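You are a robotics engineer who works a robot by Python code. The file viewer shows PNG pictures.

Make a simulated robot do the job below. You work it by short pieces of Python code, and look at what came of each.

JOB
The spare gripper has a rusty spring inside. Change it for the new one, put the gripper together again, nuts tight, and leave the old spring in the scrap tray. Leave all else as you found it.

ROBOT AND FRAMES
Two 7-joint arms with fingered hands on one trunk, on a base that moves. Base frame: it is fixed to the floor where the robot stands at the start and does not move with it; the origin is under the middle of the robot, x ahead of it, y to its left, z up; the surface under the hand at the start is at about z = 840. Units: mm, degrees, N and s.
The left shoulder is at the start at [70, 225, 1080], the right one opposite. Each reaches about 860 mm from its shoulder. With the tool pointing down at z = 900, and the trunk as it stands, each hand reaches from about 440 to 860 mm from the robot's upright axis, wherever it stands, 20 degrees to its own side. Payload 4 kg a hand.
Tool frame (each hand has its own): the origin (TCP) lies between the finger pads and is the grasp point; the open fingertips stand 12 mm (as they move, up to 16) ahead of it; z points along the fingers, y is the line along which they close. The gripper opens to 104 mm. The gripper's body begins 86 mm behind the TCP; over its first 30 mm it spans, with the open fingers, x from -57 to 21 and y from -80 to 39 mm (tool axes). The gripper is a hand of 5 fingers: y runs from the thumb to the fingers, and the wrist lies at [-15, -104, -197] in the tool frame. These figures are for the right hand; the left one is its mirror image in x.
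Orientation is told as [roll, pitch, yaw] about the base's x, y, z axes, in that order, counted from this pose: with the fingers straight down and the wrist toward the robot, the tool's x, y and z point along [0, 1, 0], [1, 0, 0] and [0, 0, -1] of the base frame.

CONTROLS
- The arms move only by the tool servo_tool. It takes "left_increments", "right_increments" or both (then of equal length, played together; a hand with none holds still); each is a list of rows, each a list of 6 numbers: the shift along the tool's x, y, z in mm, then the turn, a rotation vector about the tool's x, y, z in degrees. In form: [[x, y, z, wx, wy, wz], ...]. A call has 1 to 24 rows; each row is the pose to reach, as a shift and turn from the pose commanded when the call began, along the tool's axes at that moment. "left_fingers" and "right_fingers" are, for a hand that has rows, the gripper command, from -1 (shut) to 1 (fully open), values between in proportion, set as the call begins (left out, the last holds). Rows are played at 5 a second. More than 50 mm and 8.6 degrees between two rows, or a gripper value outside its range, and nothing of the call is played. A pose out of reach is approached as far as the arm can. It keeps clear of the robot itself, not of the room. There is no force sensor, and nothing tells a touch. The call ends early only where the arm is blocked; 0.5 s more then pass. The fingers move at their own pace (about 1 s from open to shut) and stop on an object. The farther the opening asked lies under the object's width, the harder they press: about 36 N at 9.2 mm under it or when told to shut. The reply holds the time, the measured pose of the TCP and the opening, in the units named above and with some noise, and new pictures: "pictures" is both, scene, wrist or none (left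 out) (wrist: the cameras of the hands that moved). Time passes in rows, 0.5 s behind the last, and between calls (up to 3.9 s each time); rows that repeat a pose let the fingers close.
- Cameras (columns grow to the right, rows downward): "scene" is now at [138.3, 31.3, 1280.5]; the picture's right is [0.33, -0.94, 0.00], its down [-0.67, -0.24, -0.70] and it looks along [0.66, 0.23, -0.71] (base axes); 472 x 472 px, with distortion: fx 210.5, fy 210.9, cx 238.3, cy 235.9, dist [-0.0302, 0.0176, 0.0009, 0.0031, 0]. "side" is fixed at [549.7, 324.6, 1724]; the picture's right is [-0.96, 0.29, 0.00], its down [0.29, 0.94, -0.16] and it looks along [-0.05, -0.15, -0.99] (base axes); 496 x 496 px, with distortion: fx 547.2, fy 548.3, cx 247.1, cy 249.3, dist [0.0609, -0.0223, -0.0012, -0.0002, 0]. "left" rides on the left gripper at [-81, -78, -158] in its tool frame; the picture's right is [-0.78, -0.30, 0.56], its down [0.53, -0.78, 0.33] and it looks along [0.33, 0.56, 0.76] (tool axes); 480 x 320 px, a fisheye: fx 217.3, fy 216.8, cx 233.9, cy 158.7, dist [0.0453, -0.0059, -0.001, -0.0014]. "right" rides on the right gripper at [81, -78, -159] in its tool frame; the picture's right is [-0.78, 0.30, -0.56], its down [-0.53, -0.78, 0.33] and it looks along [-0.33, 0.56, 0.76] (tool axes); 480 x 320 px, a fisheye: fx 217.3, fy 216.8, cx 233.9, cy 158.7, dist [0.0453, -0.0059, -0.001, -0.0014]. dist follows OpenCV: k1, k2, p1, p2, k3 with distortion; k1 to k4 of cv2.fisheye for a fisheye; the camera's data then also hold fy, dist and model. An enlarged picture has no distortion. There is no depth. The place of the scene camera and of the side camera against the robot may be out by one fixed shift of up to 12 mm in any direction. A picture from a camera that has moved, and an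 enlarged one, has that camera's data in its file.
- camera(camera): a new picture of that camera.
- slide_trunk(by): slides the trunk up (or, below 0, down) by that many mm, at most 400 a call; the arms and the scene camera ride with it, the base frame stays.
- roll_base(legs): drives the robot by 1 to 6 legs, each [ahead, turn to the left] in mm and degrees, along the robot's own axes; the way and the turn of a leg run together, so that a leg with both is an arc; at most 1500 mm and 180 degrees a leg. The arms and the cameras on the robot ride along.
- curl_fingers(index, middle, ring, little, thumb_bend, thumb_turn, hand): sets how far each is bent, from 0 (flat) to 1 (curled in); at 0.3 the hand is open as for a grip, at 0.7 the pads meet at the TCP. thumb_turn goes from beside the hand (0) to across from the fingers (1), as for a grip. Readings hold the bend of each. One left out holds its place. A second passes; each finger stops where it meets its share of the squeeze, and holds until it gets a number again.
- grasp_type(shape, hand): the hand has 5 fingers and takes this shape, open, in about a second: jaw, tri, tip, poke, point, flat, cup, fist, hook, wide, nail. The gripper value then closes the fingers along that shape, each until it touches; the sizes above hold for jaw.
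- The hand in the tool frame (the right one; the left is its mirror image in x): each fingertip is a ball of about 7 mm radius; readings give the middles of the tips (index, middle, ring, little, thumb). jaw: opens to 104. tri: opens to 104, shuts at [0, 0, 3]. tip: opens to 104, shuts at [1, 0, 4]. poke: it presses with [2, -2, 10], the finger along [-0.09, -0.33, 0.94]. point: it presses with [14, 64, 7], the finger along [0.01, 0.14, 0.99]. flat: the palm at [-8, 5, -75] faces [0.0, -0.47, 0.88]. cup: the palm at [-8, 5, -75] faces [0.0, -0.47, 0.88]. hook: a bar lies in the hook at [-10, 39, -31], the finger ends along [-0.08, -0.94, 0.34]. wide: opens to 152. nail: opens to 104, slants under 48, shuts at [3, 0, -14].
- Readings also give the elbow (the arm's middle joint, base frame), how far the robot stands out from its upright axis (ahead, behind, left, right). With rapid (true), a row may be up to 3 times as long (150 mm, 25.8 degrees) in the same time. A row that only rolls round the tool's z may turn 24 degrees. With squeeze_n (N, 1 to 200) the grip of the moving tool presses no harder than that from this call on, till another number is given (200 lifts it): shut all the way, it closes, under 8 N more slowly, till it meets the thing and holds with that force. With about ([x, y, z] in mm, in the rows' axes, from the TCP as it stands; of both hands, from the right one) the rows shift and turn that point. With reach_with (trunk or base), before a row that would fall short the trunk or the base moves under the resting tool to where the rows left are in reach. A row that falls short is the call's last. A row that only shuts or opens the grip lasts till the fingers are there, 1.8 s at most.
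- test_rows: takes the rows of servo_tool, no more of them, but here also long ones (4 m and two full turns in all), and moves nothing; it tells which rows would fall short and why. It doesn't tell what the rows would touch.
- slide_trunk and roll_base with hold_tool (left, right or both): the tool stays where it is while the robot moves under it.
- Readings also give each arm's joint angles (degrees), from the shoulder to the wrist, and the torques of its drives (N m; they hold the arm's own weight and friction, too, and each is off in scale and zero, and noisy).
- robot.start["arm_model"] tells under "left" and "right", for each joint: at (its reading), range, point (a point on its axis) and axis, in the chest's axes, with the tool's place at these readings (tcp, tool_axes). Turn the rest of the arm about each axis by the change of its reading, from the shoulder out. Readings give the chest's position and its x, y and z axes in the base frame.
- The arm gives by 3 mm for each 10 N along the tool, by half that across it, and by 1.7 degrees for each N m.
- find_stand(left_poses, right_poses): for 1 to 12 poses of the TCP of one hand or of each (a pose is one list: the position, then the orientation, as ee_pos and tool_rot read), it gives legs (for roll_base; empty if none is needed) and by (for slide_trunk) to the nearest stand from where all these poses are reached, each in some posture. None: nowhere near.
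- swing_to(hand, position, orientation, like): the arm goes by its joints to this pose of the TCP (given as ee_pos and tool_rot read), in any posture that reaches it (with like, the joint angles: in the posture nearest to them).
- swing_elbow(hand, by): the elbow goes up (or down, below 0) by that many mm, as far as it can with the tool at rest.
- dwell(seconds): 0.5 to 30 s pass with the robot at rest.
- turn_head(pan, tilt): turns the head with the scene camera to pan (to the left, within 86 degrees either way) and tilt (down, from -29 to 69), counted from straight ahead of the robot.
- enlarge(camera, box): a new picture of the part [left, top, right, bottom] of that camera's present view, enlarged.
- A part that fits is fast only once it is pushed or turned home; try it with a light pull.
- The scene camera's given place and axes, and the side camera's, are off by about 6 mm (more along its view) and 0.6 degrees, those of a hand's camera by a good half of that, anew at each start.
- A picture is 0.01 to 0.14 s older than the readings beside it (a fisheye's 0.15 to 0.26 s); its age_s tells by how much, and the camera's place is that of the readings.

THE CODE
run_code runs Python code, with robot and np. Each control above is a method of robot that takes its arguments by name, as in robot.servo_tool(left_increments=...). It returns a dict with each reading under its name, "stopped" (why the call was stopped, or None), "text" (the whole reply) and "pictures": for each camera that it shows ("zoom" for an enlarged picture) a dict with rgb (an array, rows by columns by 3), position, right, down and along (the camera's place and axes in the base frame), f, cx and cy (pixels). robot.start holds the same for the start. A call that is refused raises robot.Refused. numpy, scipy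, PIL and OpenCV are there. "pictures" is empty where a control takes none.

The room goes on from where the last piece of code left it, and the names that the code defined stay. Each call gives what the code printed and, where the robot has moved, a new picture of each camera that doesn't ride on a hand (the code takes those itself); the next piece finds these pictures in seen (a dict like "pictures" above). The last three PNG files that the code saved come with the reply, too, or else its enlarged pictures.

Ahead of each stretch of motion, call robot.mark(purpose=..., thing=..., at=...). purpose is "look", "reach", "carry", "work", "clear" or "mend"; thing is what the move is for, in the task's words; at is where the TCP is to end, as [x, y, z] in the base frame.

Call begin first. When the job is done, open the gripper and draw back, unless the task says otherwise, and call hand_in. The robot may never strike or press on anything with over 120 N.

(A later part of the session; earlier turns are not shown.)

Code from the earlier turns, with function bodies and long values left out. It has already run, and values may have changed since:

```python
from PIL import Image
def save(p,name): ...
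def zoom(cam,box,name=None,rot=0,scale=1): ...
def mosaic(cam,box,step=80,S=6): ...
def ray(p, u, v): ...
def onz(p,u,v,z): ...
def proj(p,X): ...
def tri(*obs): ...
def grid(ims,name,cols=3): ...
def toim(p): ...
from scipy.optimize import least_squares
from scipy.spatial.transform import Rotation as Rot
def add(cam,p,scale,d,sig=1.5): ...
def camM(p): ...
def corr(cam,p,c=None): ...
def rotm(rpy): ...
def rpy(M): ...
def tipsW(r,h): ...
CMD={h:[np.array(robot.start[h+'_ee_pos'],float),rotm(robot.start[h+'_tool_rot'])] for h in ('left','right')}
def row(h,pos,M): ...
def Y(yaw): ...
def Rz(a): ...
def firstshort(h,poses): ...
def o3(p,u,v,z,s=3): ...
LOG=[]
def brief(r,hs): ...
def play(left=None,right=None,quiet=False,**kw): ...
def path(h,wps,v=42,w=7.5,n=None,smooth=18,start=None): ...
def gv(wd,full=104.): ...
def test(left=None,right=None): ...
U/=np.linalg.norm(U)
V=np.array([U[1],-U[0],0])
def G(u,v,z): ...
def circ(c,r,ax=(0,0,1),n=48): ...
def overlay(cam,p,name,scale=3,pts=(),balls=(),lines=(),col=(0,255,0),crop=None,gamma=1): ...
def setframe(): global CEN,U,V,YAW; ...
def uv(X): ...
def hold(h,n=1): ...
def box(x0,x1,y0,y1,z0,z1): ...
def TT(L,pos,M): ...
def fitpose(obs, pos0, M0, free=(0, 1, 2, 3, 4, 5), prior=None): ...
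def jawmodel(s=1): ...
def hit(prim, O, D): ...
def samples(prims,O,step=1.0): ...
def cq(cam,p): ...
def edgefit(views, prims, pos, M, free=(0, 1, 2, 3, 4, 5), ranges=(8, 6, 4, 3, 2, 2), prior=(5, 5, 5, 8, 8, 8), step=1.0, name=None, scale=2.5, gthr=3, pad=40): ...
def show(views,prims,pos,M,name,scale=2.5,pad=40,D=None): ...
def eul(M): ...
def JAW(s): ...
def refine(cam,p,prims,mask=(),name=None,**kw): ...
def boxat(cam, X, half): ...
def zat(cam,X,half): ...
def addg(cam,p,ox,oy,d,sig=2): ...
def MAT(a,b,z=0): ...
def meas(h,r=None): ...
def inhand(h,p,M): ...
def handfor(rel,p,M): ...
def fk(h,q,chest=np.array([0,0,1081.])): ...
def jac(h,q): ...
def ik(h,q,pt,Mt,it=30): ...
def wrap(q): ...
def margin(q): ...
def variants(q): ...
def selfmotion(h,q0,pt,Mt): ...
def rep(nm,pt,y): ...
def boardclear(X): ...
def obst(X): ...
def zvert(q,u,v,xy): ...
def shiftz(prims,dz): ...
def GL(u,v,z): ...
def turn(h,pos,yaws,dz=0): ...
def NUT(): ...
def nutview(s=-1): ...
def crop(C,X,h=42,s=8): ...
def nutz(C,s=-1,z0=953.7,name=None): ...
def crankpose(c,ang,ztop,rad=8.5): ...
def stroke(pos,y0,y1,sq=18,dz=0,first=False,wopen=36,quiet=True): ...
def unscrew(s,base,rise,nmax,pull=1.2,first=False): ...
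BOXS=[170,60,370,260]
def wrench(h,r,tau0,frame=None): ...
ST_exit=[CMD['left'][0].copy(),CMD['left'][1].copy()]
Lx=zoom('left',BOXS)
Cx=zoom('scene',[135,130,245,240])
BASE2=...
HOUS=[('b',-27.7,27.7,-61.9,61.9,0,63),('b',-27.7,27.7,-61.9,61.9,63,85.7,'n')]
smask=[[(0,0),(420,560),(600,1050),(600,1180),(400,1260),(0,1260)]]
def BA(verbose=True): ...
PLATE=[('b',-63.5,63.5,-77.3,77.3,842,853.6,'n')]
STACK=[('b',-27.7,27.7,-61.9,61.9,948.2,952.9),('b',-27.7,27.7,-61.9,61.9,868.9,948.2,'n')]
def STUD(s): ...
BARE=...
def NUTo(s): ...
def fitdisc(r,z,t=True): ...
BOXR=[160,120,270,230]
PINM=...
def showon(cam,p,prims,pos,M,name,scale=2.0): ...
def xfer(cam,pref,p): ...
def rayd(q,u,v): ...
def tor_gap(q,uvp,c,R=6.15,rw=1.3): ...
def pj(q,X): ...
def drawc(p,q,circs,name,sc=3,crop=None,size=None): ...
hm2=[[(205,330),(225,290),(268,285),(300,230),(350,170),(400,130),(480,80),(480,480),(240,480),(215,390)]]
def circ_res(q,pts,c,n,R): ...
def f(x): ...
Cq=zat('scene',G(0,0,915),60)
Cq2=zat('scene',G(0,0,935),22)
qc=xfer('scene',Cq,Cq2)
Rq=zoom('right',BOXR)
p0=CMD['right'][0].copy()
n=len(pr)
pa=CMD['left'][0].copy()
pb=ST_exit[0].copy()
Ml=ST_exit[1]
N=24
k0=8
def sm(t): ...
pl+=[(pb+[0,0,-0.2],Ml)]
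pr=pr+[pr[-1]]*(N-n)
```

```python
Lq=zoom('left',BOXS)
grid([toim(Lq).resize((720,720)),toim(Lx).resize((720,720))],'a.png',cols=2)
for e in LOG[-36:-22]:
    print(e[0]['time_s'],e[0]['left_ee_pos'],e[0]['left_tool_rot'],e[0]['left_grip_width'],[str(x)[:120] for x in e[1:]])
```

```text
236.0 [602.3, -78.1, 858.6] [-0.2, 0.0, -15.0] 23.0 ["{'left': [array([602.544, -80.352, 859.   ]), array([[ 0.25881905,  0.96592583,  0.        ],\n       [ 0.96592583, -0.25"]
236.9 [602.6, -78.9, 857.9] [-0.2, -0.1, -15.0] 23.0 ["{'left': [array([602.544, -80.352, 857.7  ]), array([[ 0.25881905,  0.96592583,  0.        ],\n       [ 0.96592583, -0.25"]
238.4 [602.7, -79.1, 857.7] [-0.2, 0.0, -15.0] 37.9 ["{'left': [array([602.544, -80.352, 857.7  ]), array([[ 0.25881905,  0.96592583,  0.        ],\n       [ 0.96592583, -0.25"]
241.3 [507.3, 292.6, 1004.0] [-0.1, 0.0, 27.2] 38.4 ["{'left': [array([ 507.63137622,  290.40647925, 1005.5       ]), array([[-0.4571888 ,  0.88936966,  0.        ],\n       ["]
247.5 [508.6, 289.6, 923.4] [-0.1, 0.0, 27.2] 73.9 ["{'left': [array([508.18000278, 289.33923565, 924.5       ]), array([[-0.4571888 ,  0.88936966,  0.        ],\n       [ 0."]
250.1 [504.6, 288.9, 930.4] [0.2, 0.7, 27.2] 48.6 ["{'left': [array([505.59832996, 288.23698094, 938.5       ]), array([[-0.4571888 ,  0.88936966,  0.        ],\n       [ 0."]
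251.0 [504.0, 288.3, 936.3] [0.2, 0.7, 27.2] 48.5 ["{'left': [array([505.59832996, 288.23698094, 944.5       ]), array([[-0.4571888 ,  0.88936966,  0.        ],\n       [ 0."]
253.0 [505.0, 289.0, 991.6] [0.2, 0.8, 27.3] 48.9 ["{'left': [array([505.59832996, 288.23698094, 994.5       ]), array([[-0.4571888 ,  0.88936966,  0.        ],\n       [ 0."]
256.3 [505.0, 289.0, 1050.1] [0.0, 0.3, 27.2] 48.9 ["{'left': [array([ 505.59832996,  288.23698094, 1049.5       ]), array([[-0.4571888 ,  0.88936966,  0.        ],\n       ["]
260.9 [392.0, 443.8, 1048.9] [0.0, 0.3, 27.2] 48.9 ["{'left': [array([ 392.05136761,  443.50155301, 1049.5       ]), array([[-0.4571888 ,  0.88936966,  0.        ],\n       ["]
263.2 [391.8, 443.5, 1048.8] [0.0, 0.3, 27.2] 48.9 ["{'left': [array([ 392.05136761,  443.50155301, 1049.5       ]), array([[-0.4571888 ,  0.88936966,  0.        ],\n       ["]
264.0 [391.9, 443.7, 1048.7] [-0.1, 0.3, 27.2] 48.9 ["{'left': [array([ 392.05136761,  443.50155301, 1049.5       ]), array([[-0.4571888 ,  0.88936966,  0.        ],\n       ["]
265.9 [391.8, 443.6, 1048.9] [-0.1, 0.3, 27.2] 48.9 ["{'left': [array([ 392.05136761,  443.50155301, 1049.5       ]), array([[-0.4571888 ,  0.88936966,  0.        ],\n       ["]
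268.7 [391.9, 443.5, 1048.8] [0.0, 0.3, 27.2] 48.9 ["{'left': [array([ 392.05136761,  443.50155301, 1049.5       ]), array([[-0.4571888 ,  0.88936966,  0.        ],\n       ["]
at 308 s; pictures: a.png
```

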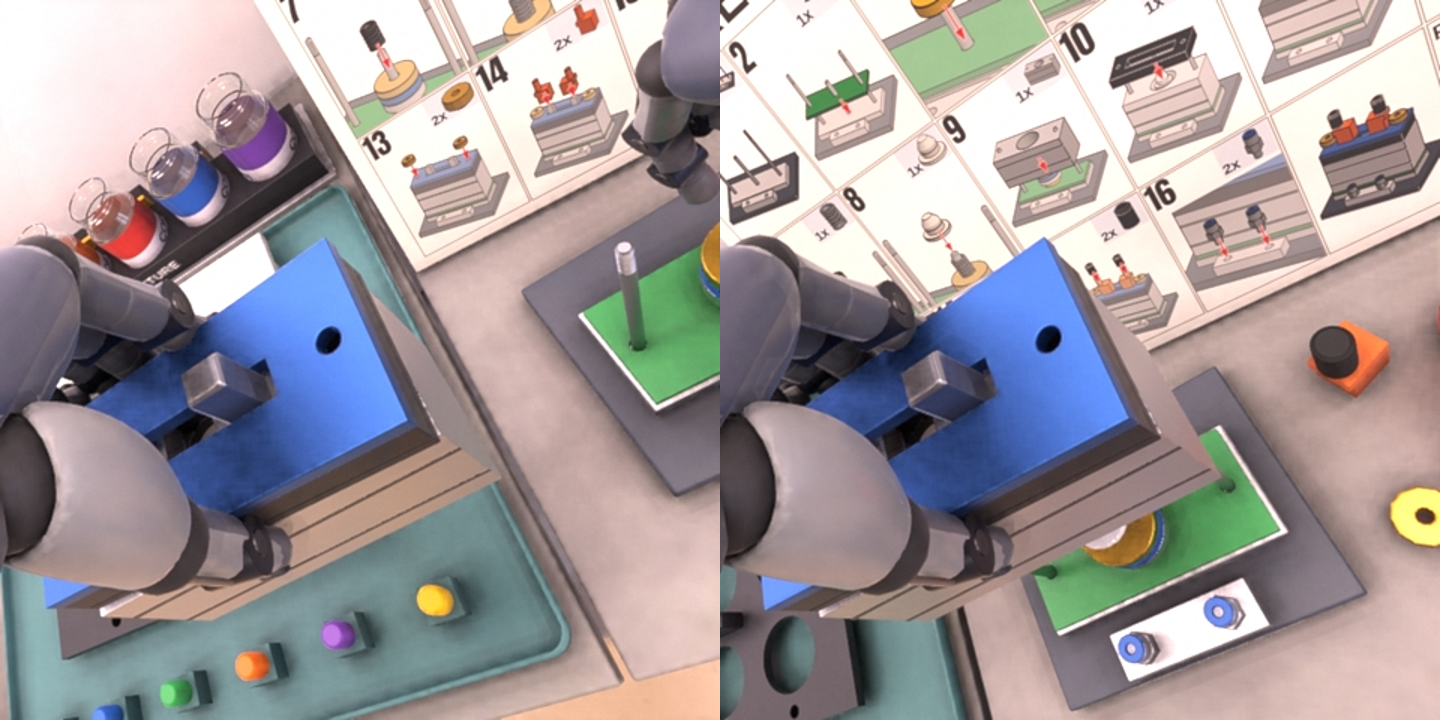

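```python
robot.mark(purpose='carry',thing='housing with guide and cover',at=[505.6,288.2,925])
r=play(left=pl,right=pr,squeeze_n=200)
Lq=zoom('left',BOXS)
print(Cx['f'],Cx['along'],Cx['position'])
grid([toim(Lq).resize((720,720)),toim(Lx).resize((720,720))],'a.png',cols=2)
toim(Cx).resize((944,944)).save('b.png')
```

```text
t=313.4 left pos [ 505.2  287.8 1049.8] rot [0.0, 0.3, 27.2] dpos [-0.4 -0.4  0.5] drot [-0.1  0.3 -0. ] w 48.9 stopped None
   tips [[-11.1, 38.3, 6.9], [13.2, 39.2, 10.4], [28.6, 45.1, -0.4], [42.4, 46.0, -14.0], [1.4, -24.0, 6.2]] q [133.6, 58.0, -110.6, 115.6, 80.9, -90.1, 80.1] tau [16.99, -5.39, 11.43, -4.62, -2.18, 0.58, 0.14]
t=313.4 right pos [ 449.2 -340.7 1084.5] rot [-0.3, 0.3, 0.1] dpos [-0.8 -0.7 -0.5] drot [-0.3  0.3  0.1] w 35.9 stopped None
   tips [[-0.2, 25.3, 3.8], [-9.2, -4.7, -48.6], [-24.8, -6.8, -55.5], [-35.9, -8.3, -62.5], [-0.6, -24.7, 2.8]] q [121.7, 77.0, -84.8, 117.7, -91.0, 90.8, -139.6] tau [7.31, -5.13, 5.76, -4.09, -0.42, -0.45, 0.08]
888.3 [ 0.6601  0.2324 -0.7143] [ 139.8   31.9 1279.8]
at 313 s; pictures: scene, side, a.png, b.png
```

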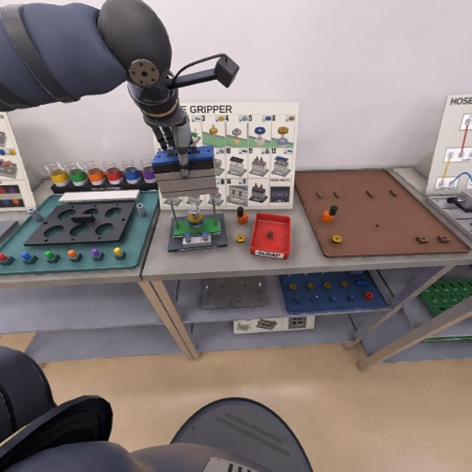

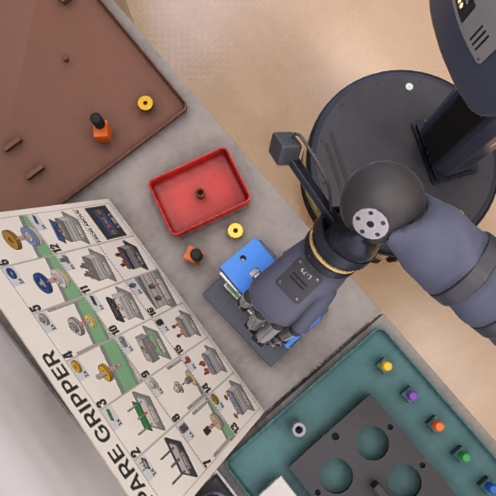

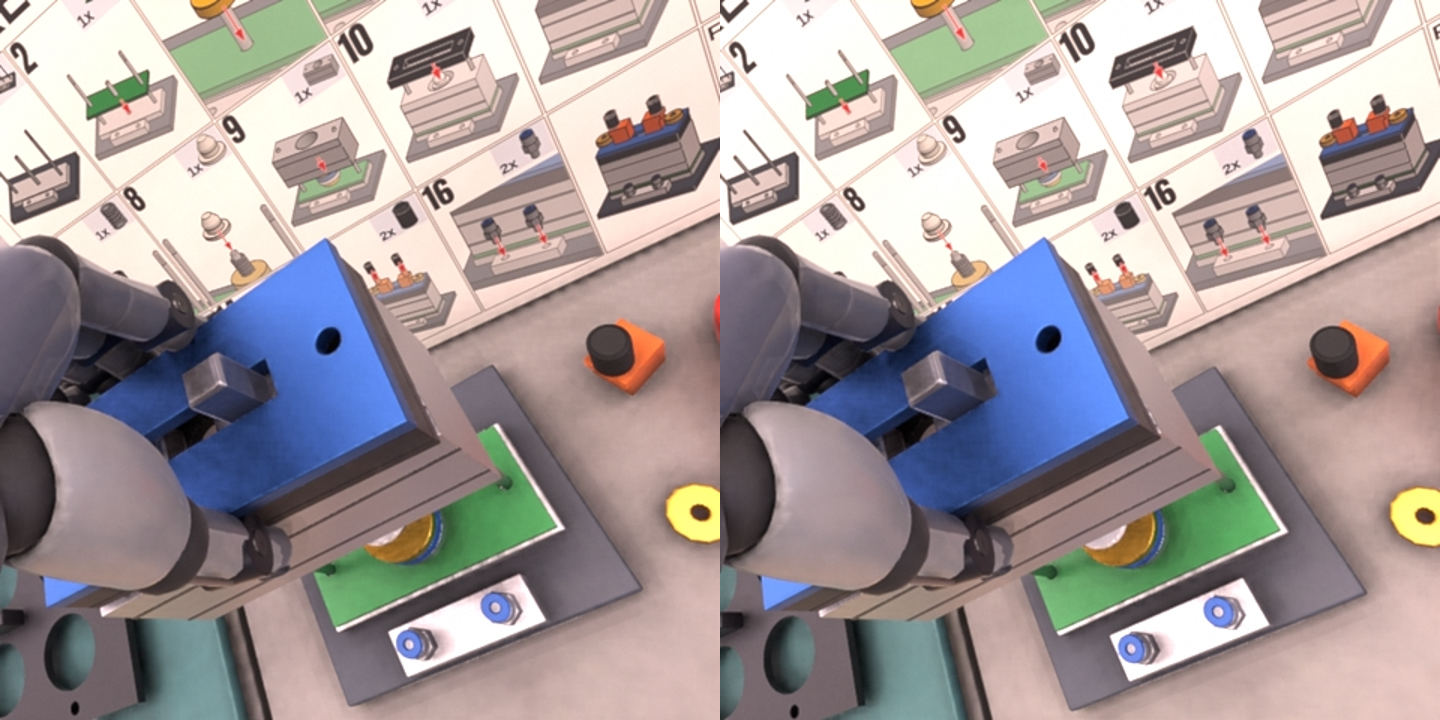

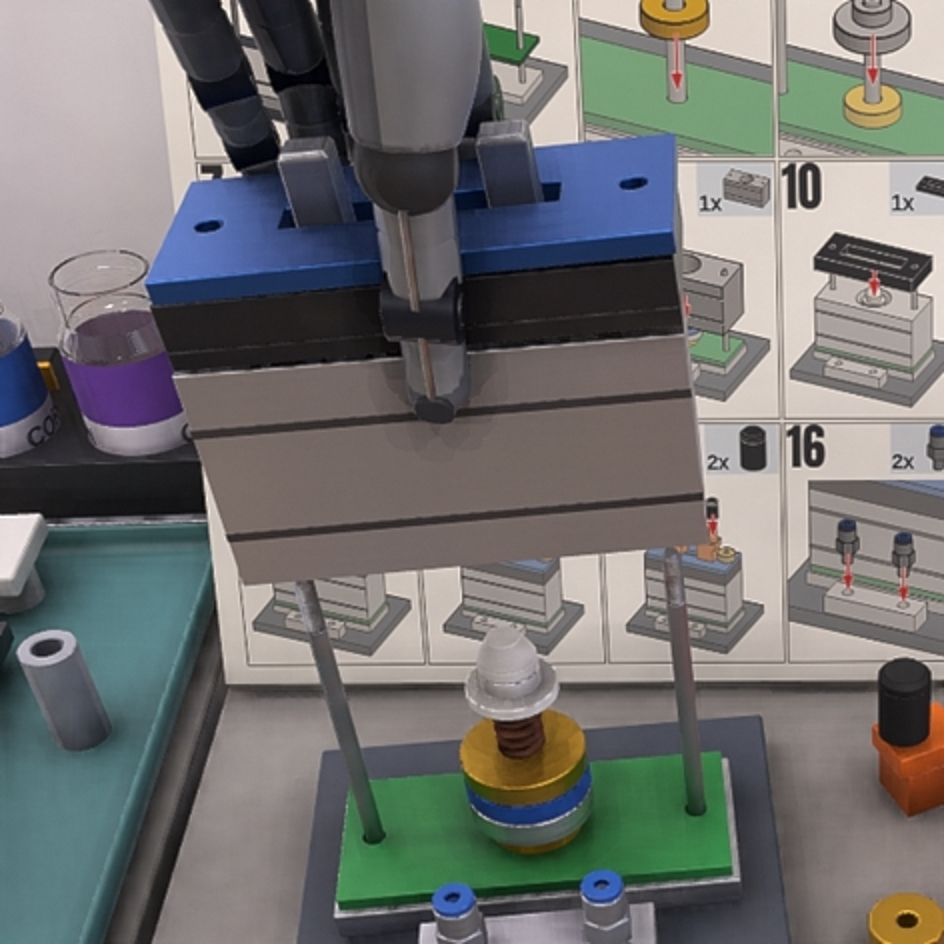

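```python
print(HOUS); print(STACK); print(smask); print(BASE2)
Cq=zat('scene',G(0,0,965),115); Sq=zat('side',G(0,0,1000),110)
grid([toim(Cq).resize((720,720)),toim(Sq).resize((720,720))],'a.png',cols=2)
```

```text
[('b', -27.7, 27.7, -61.9, 61.9, 0, 63), ('b', -27.7, 27.7, -61.9, 61.9, 63, 85.7, 'n')]
[('b', -27.7, 27.7, -61.9, 61.9, 948.2, 952.9), ('b', -27.7, 27.7, -61.9, 61.9, 868.9, 948.2, 'n')]
[[(0, 0), (420, 560), (600, 1050), (600, 1180), (400, 1260), (0, 1260)]]
[('b', -61.5, -39.7, -36, 36, 856, 868.7), ('c', -51, 22, 6.3, 880, 889.4, 't'), ('c', -51, -22, 6.3, 880, 889.4, 't'), ('c', -51, 22, 8.5, 868, 880, 'n'), ('c', -51, -22, 8.5, 868, 880, 'n'), ('c', -51, 22, 2.1, 880, 889.4, 't'), ('c', -51, -22, 2.1, 880, 889.4, 't'), ('b', -29.2, 29.2, -63.5, 63.5, 854, 864.5, 'n'), ('b', -27.7, 27.7, -61.9, 61.9, 864.5, 868), ('c', 0, 52, 3, 868, 968.7), ('c', 0, -52, 3, 868, 968.7), ('c', 0, 0, 19.5, 875, 905, 'n')]
at 313 s; pictures: a.png
```

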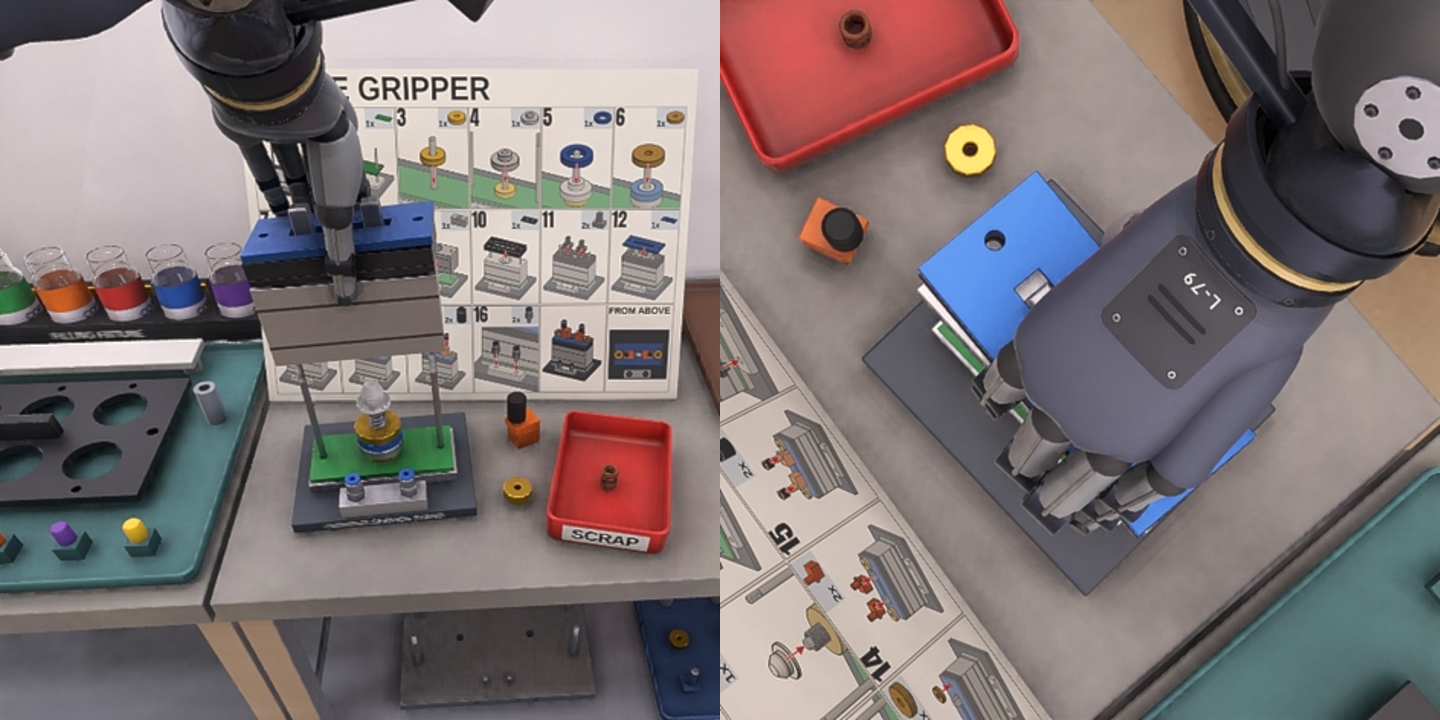

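```python
print(PLATE)
Cq=zat('scene',G(0,0,975),55); Sq=zat('side',G(0,0,1000),75)
grid([toim(Cq).resize((944,944)),toim(Sq).resize((992,992))],'a.png',cols=2)
refine('left',Lq,PINM,mask=[[(0,0),(480,0),(330,240),(335,320),(215,385),(190,400),(140,420),(0,420)]],name='b.png',free=(0,1,2),prior=(3,3,3,1,1,1))
```

```text
[('b', -63.5, 63.5, -77.3, 77.3, 842, 853.6, 'n')]
refine left object seen shifted by (u,v,z) [ 0.7 -0.3  2.6] rot [0. 0. 0.] n=1287 med=0.51
at 313 s; pictures: a.png, b.png
```

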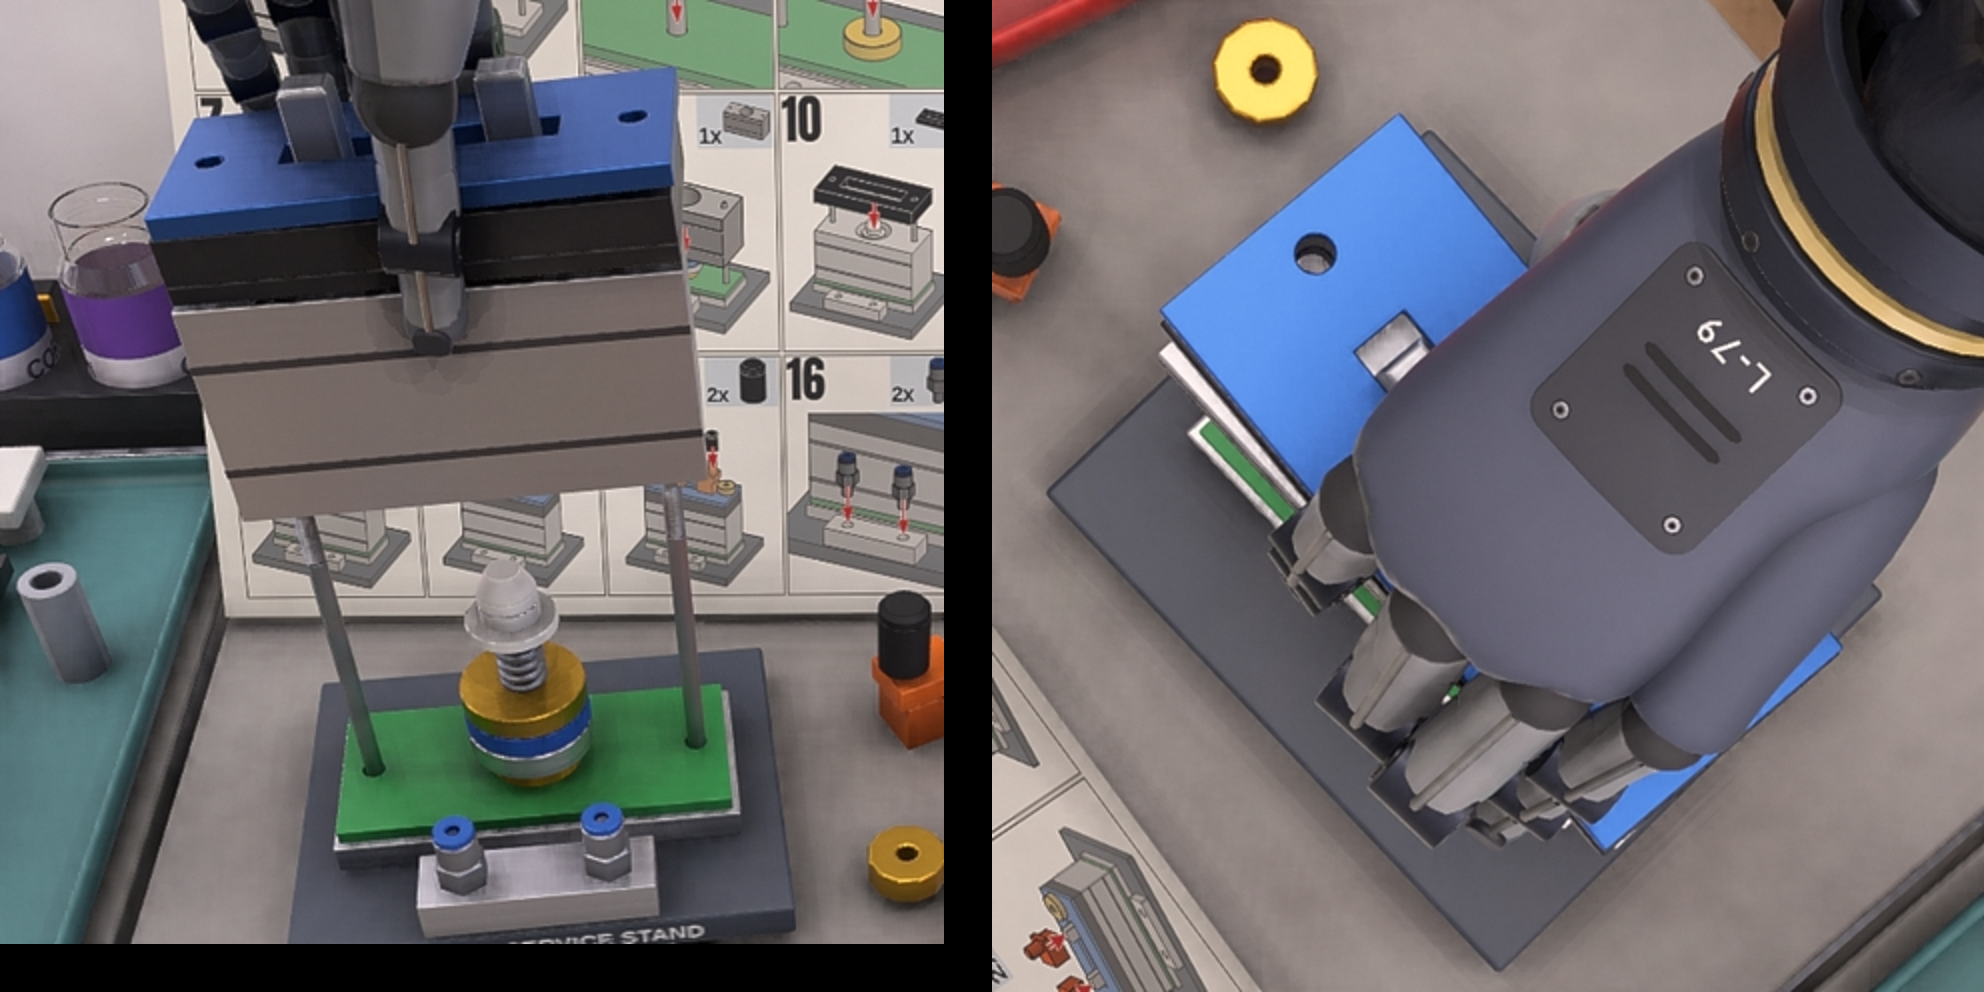

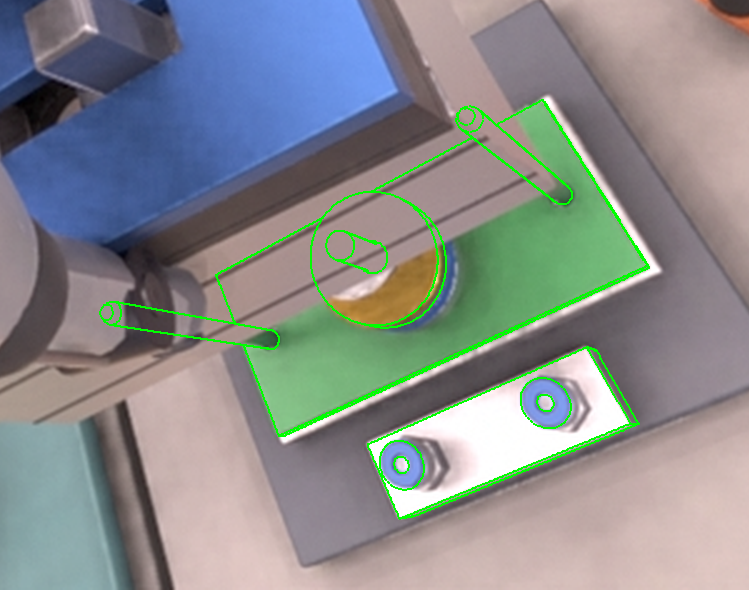

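```python
PL2=[('b',-63.5,63.5,-77.3,77.3,842,853.6)]
s=496/992
mS=[[((x-992)*s,y*s) for x,y in [(1395,105),(1560,230),(1720,90),(1984,0),(1984,450),(1900,560),(1850,660),(1610,860),(1560,850),(1430,855),(1310,700),(1260,560),(1275,520),(1150,350),(1155,310)]]]
refine('side',Sq,PL2+[b for b in BARE if b[0]=='b' and b[1]>-40],mask=mS,name='a.png',free=(0,1),prior=(3,3,3,1,1,1))
s=472/944
mC=[[(x*s,y*s) for x,y in [(130,0),(700,0),(715,490),(235,530),(130,220)]]]
refine('scene',Cq,PINM,mask=mC,name='b.png',free=(0,1,2),prior=(1,1,1,1,1,1))
```

```text
refine side object seen shifted by (u,v,z) [0.6 0.8 0. ] rot [0. 0. 0.] n=727 med=0.25
refine scene object seen shifted by (u,v,z) [ 0.2 -0.7  0.7] rot [0. 0. 0.] n=1505 med=0.26
at 313 s; pictures: a.png, b.png
```

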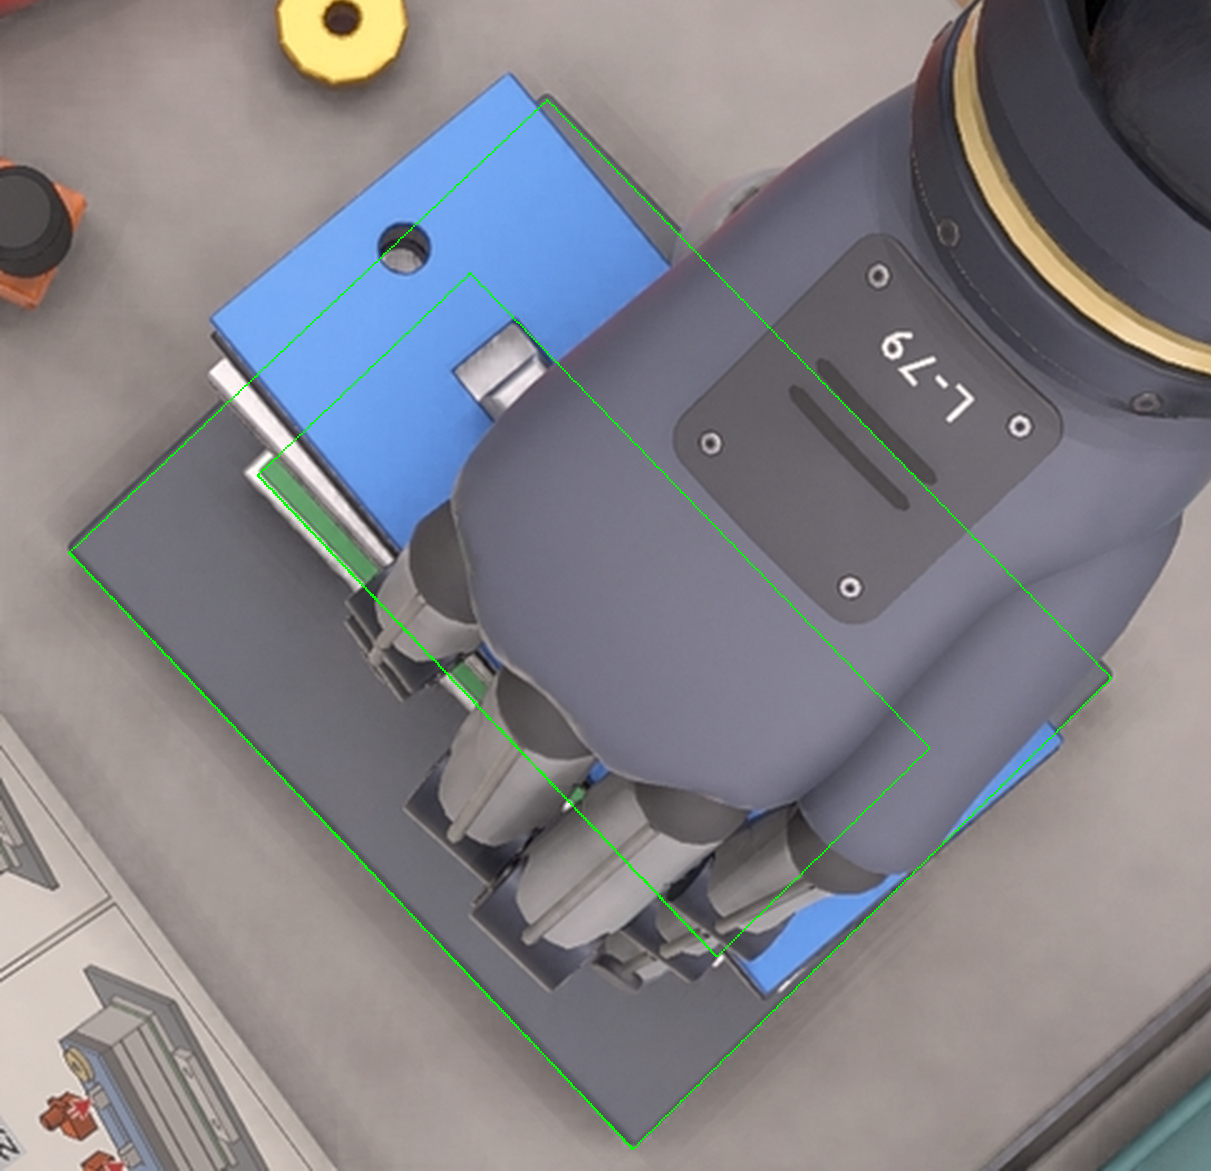

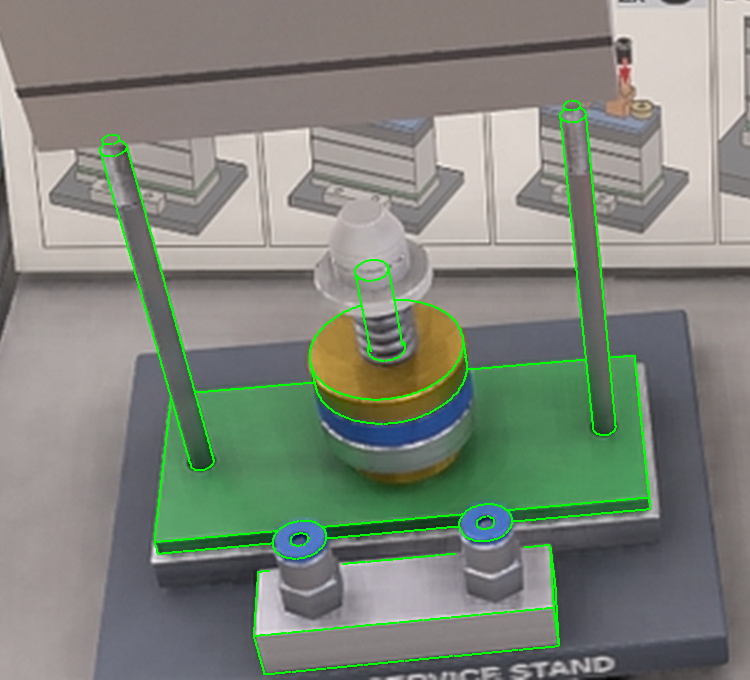

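```python
Sa=zat('side',G(-50,15,1040),22); Sb=zat('side',G(58,5,1060),24)
grid([toim(Sa).resize((992,992)),toim(Sb).resize((992,992))],'a.png',cols=2)
Ca=zat('scene',G(0,-10,1035),36)
toim(Ca).resize((1416,1416),Image.BICUBIC).save('b.png')
La=zoom('left',[215,110,325,220])
toim(La).resize((1200,1200),Image.BICUBIC).save('c.png')
```

```text
at 313 s; pictures: a.png, b.png, c.png
```

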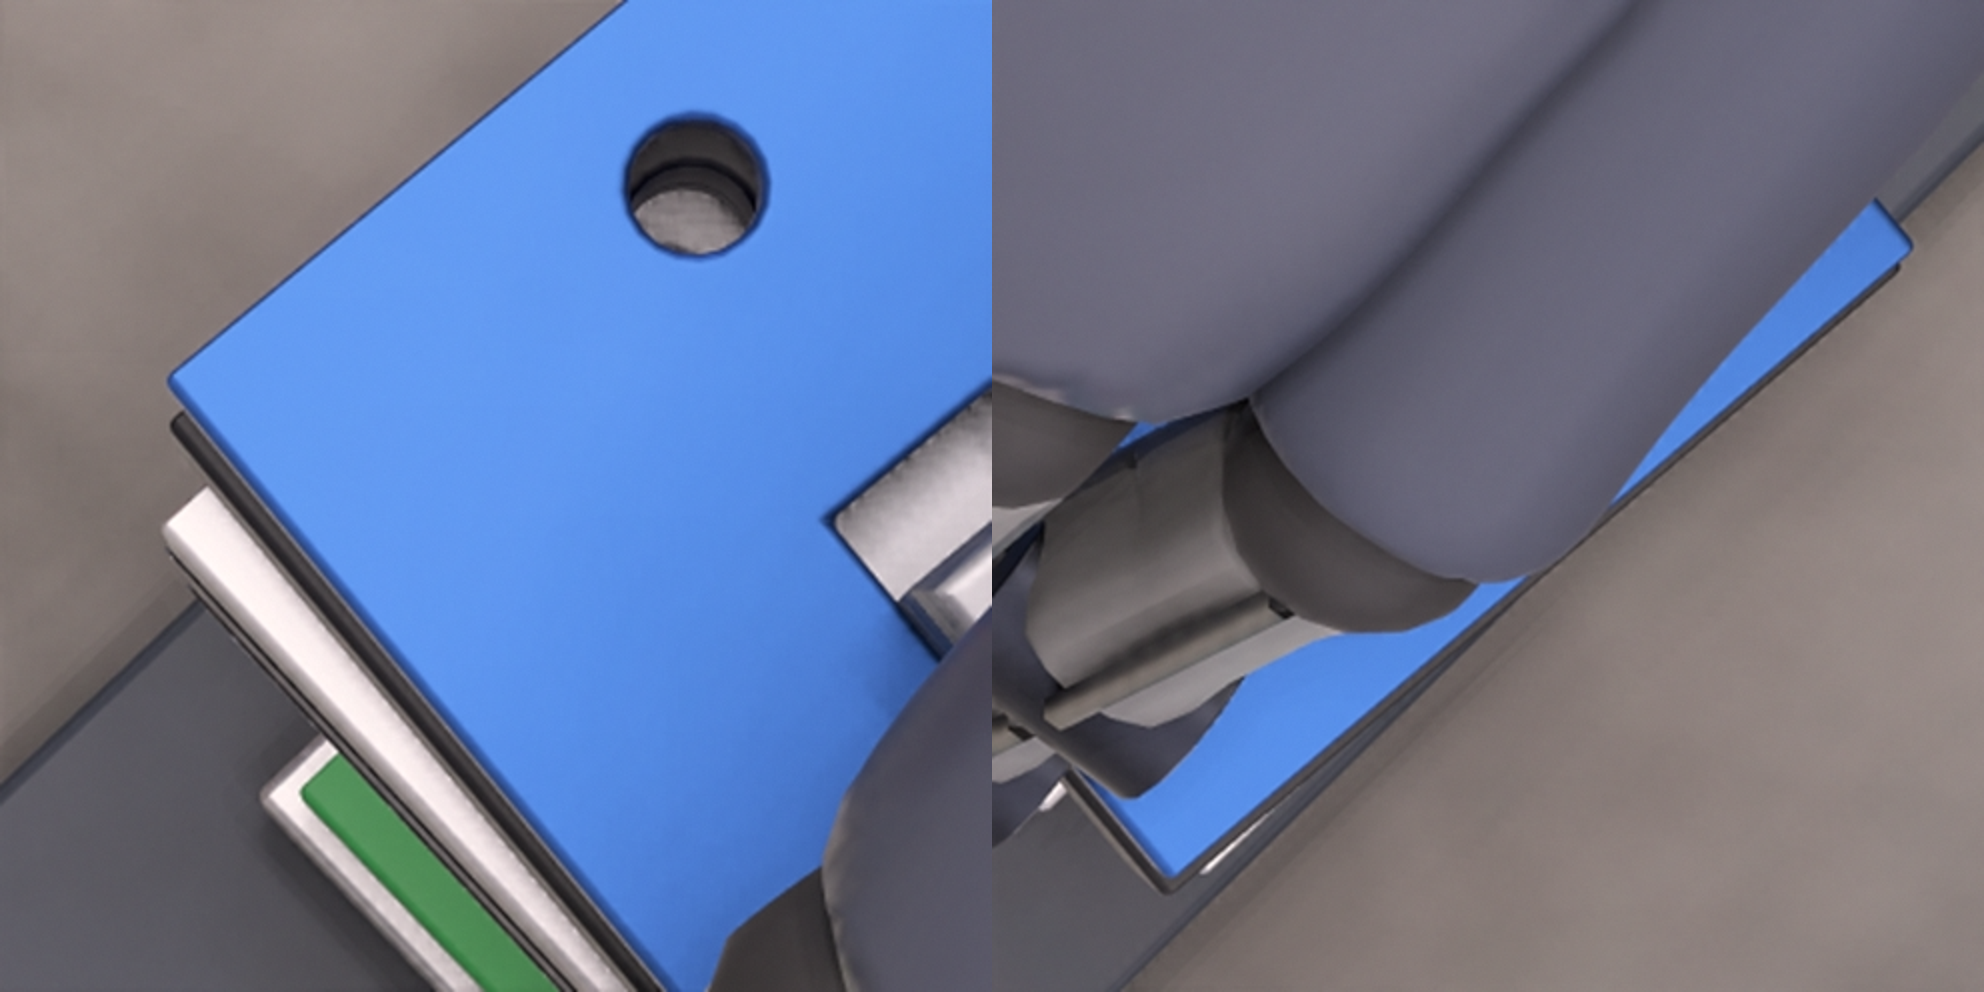

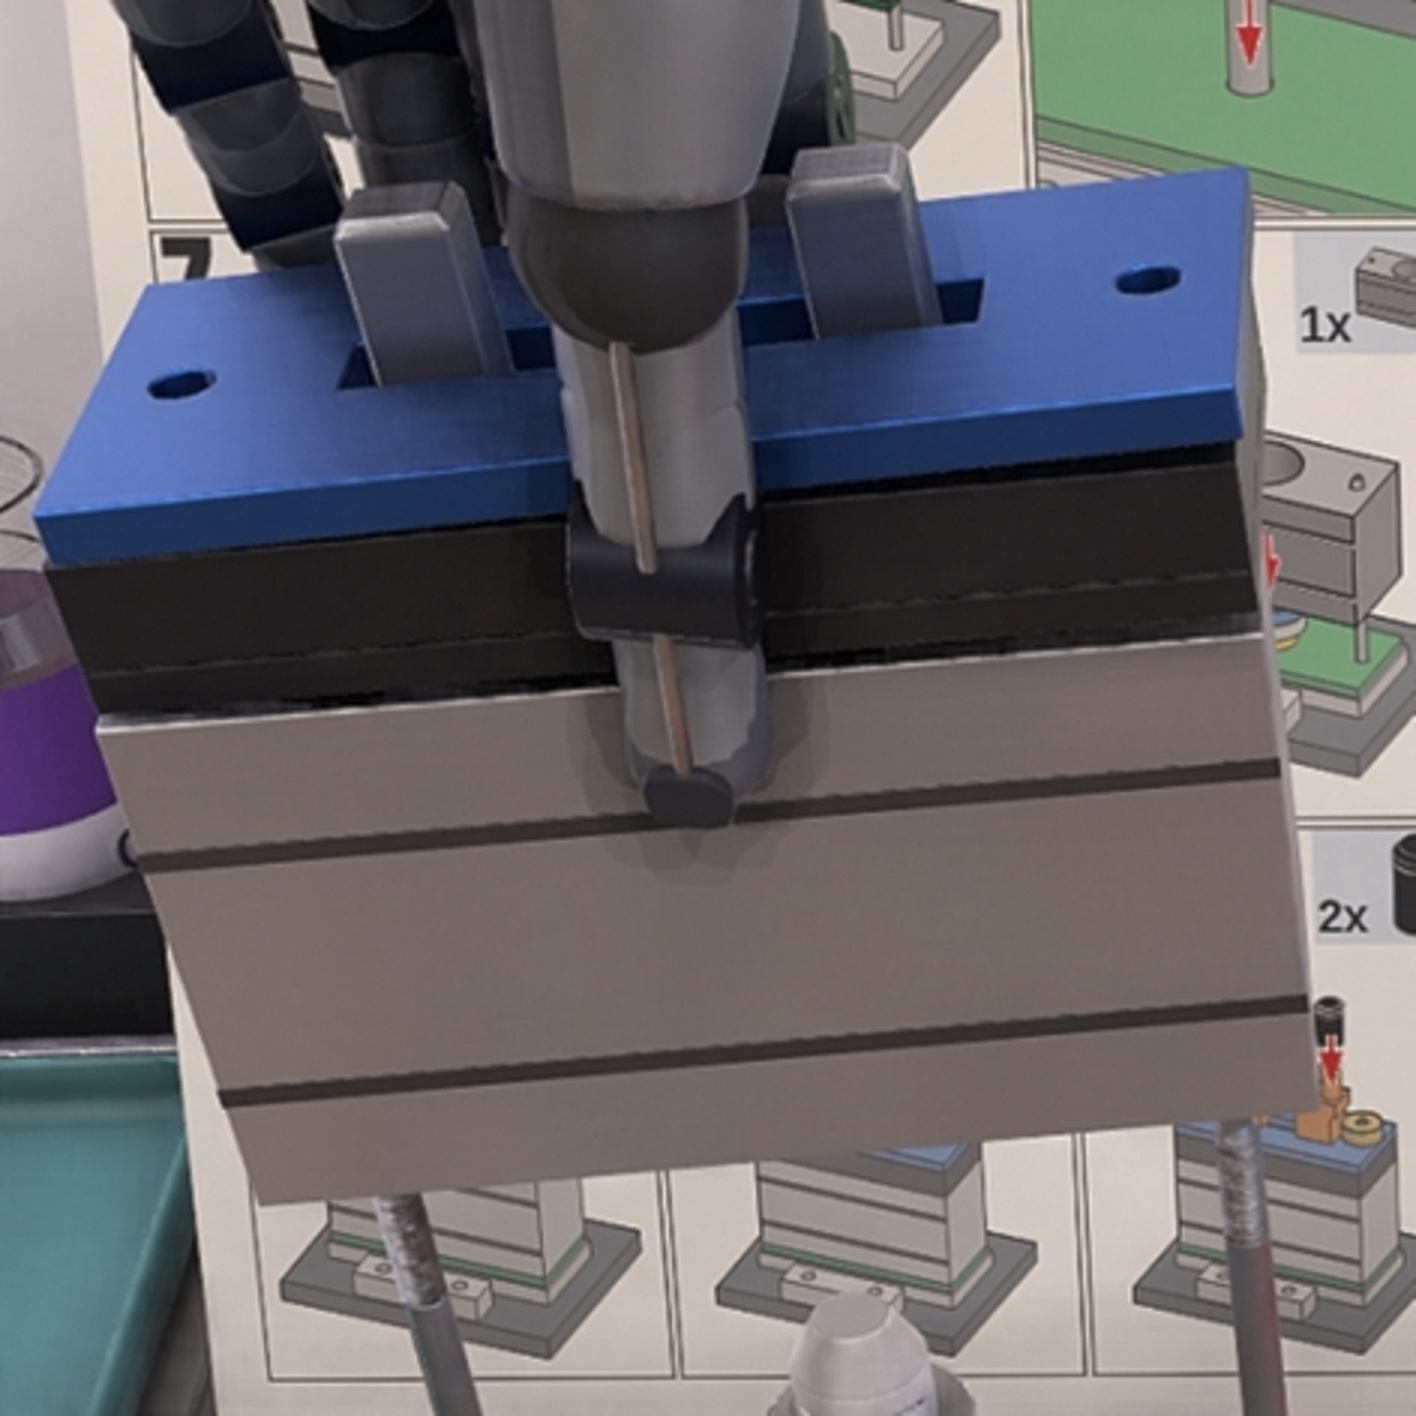

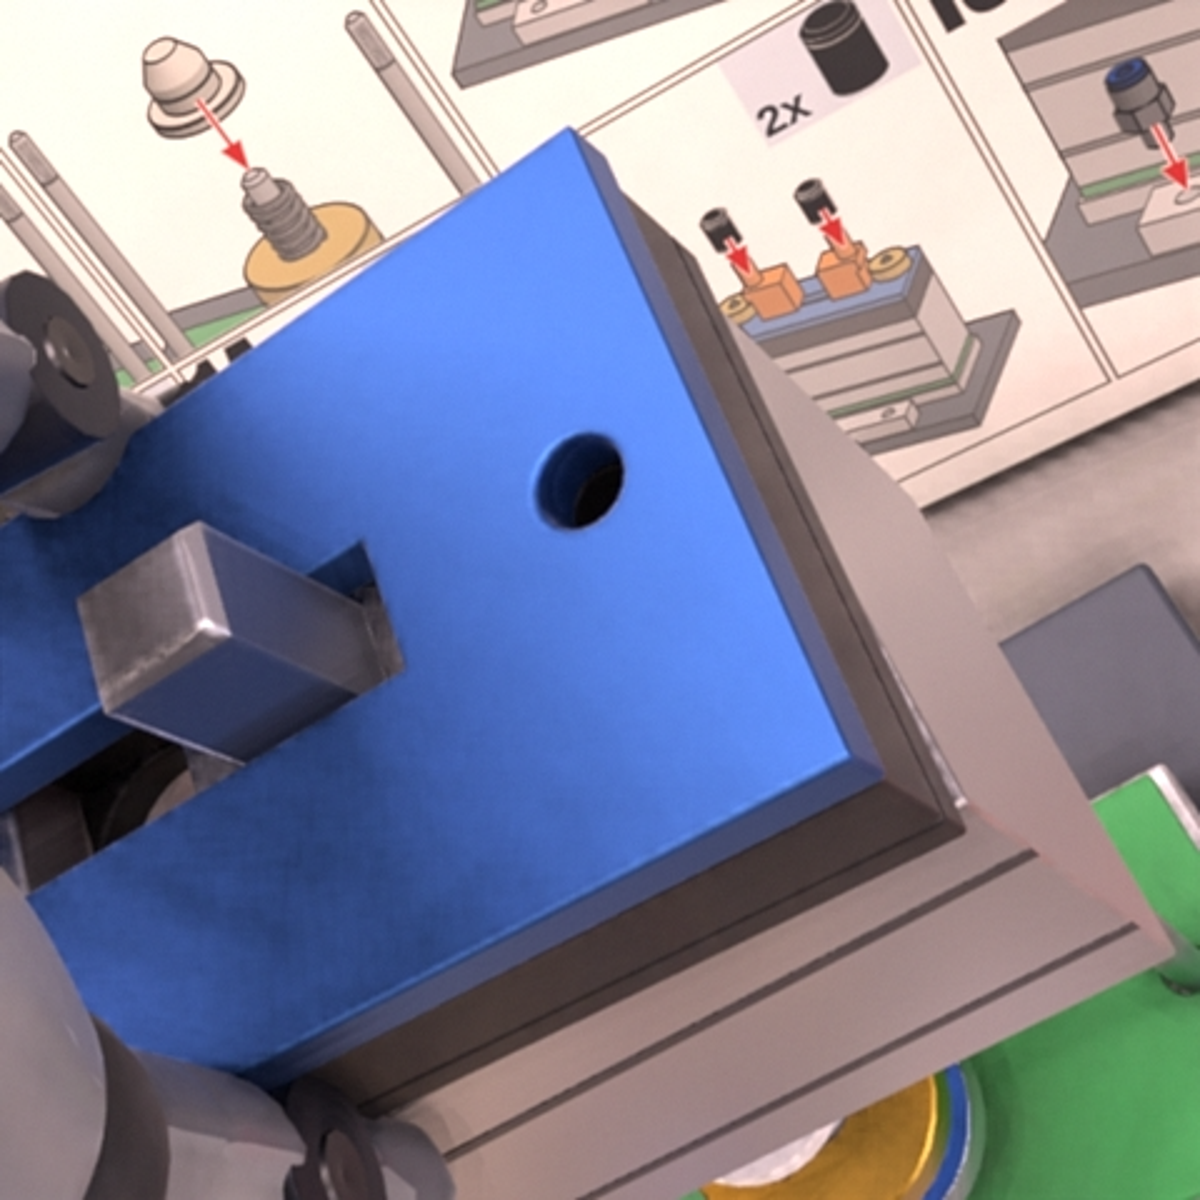

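```python
qSa=xfer('side',Sq,Sa); qSb=xfer('side',Sq,Sb); qCa=xfer('scene',Cq,Ca); qLa=xfer('left',Lq,La)
def px(pt,sc): return ((pt[0]+.5)/sc-.5,(pt[1]+.5)/sc-.5)
def part_pose(x):
    return G(x[0],x[1],x[2]), Rot.from_rotvec(np.radians(x[3]*U+x[4]*V+x[5]*np.array([0,0,1.]))).as_matrix()
def loc(x,l):
    p_,R_=part_pose(x); return p_+R_@(l[0]*U+l[1]*V+np.array([0,0,l[2]]))
def fitpart(obs,x0,lines=(),pri=None):
    def f(x):
        out=[]
        for q,pt,l in obs:
            X=loc(x,l); d=rayd(q,*pt); O=np.array(q['position']); w=X-O; e=w-(w@d)*d
            out+= [e@np.array(q['right']),e@np.array(q['down'])]
        for q,pt,l0,l1 in lines:
            A=loc(x,l0);B=loc(x,l1); d=rayd(q,*pt); O=np.array(q['position']); n=np.cross(d,B-A); n/=np.linalg.norm(n); out.append((A-O)@n)
        if pri is not None: out+=list((x-np.array(x0))*np.array(pri))
        return out
    s=least_squares(f,x0); return s.x,s.fun
a,b=61.9,27.7
cov=[(qSa,px((169,379),2),(-a,b,0)),(qSa,px((696,186),2),(-52,0,0)),(qSb,px((918,244),2),(a,-b,0)),(qSb,px((180,873),2),(a,b,0)),
 (qCa,px((35,514),3),(a,-b,0)),(qCa,px((1234,388),3),(-a,-b,0)),(qCa,px((1246,167),3),(-a,b,0)),(qCa,px((146,285),3),(a,b,0)),(qCa,px((181,384),3),(52,0,0)),(qCa,px((1148,279),3),(-52,0,0)),
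 (qLa,px((571,126),2.5),(-a,b,0)),(qLa,px((850,757),2.5),(-a,-b,0)),(qLa,px((578,481),2.5),(-52,0,0))]
xc,fc=fitpart(cov,[0,0,1074,0,0,0]); print('cover top',xc.round(2),fc.round(1))
hou=[(qSa,px((163,533),2),(-a,b,61.2)),(qCa,px((96,725),3),(a,-b,61.2)),(qCa,px((1264,635),3),(-a,-b,61.2)),(qCa,px((260,1205),3),(a,-b,0)),(qCa,px((1318,1110),3),(-a,-b,0)),
 (qLa,px((968,803),2.5),(-a,-b,61.2)),(qLa,px((1177,957),2.5),(-a,-b,0)),(qLa,px((912,495),2.5),(-a,b,0))]
hl=[(qSa,px((585,992),2),(-a,b,61.2),(a,b,61.2)),(qLa,px((582,1199),2.5),(-a,-b,0),(a,-b,0))]
xh,fh=fitpart(hou,[0,0,990,0,0,0],lines=hl[:1]); print('housing bottom',xh.round(2),fh.round(1))
gui=[(qSa,px((171,426),2),(-a,b,18.1)),(qSb,px((176,890),2),(a,b,18.1)),(qSb,px((907,268),2),(a,-b,18.1)),(qCa,px((46,566),3),(a,-b,18.1)),(qCa,px((1236,462),3),(-a,-b,18.1)),(qCa,px((99,712),3),(a,-b,0)),(qCa,px((1258,612),3),(-a,-b,0)),(qLa,px((965,831),2.5),(-a,-b,0))]
xg,fg=fitpart(gui,[0,0,1051,0,0,0]); print('guide bottom',xg.round(2),fg.round(1))
for nm,x,zs in (('housing',xh,(0,61.2)),('guide',xg,(0,18.1)),('cover',xc,(-4.7,0))):
    for z in zs: print(nm,z,[uv(loc(x,(su*52,0,z))).round(1) for su in (-1,1)])
```

```text
cover top [  -0.34    0.98 1074.25    1.05   -4.79   -3.92] [-0.1  0.1 -0.1  0.2  0.1  0.1  0.   0.2 -0.3  0.1  0.3 -0.3  0.2 -0.2
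  0.  -0.   0.2  0.   0.3  0.1 -0.2  0.2  0.2  0.2  0.1  0.4]
housing bottom [ -1.14   1.59 986.92   0.77  -1.7   -1.2 ] [-0.2 -0.2 -0.2  0.1  0.  -0.3 -0.1 -0.   0.3  0.3 -0.1  0.2 -0.2 -0.3
 -0.1  0.2  0.1]
guide bottom [  -0.56    2.5  1050.79   -2.04   -3.59   -3.74] [-0.  -0.3  0.3  0.6 -0.   0.2 -0.5 -0.4  0.1 -0.4  0.2  0.4  0.4  0.4
  0.3 -0.2]
housing 0 [array([-53.1,   0.5, 988.5]), array([ 50.8,   2.7, 985.4])]
housing 61.2 [array([ -51.3,    1.4, 1049.6]), array([  52.6,    3.5, 1046.5])]
guide 0 [array([ -52.4,   -0.9, 1054. ]), array([  51.2,    6. , 1047.6])]
guide 18.1 [array([ -51.2,   -1.6, 1072. ]), array([  52.4,    5.3, 1065.7])]
cover -4.7 [array([ -52.4,   -2.6, 1073.9]), array([  51. ,    4.4, 1065.2])]
cover 0 [array([ -52. ,   -2.5, 1078.6]), array([  51.4,    4.5, 1069.9])]
at 313 s; pictures: none, as the robot has not moved
```

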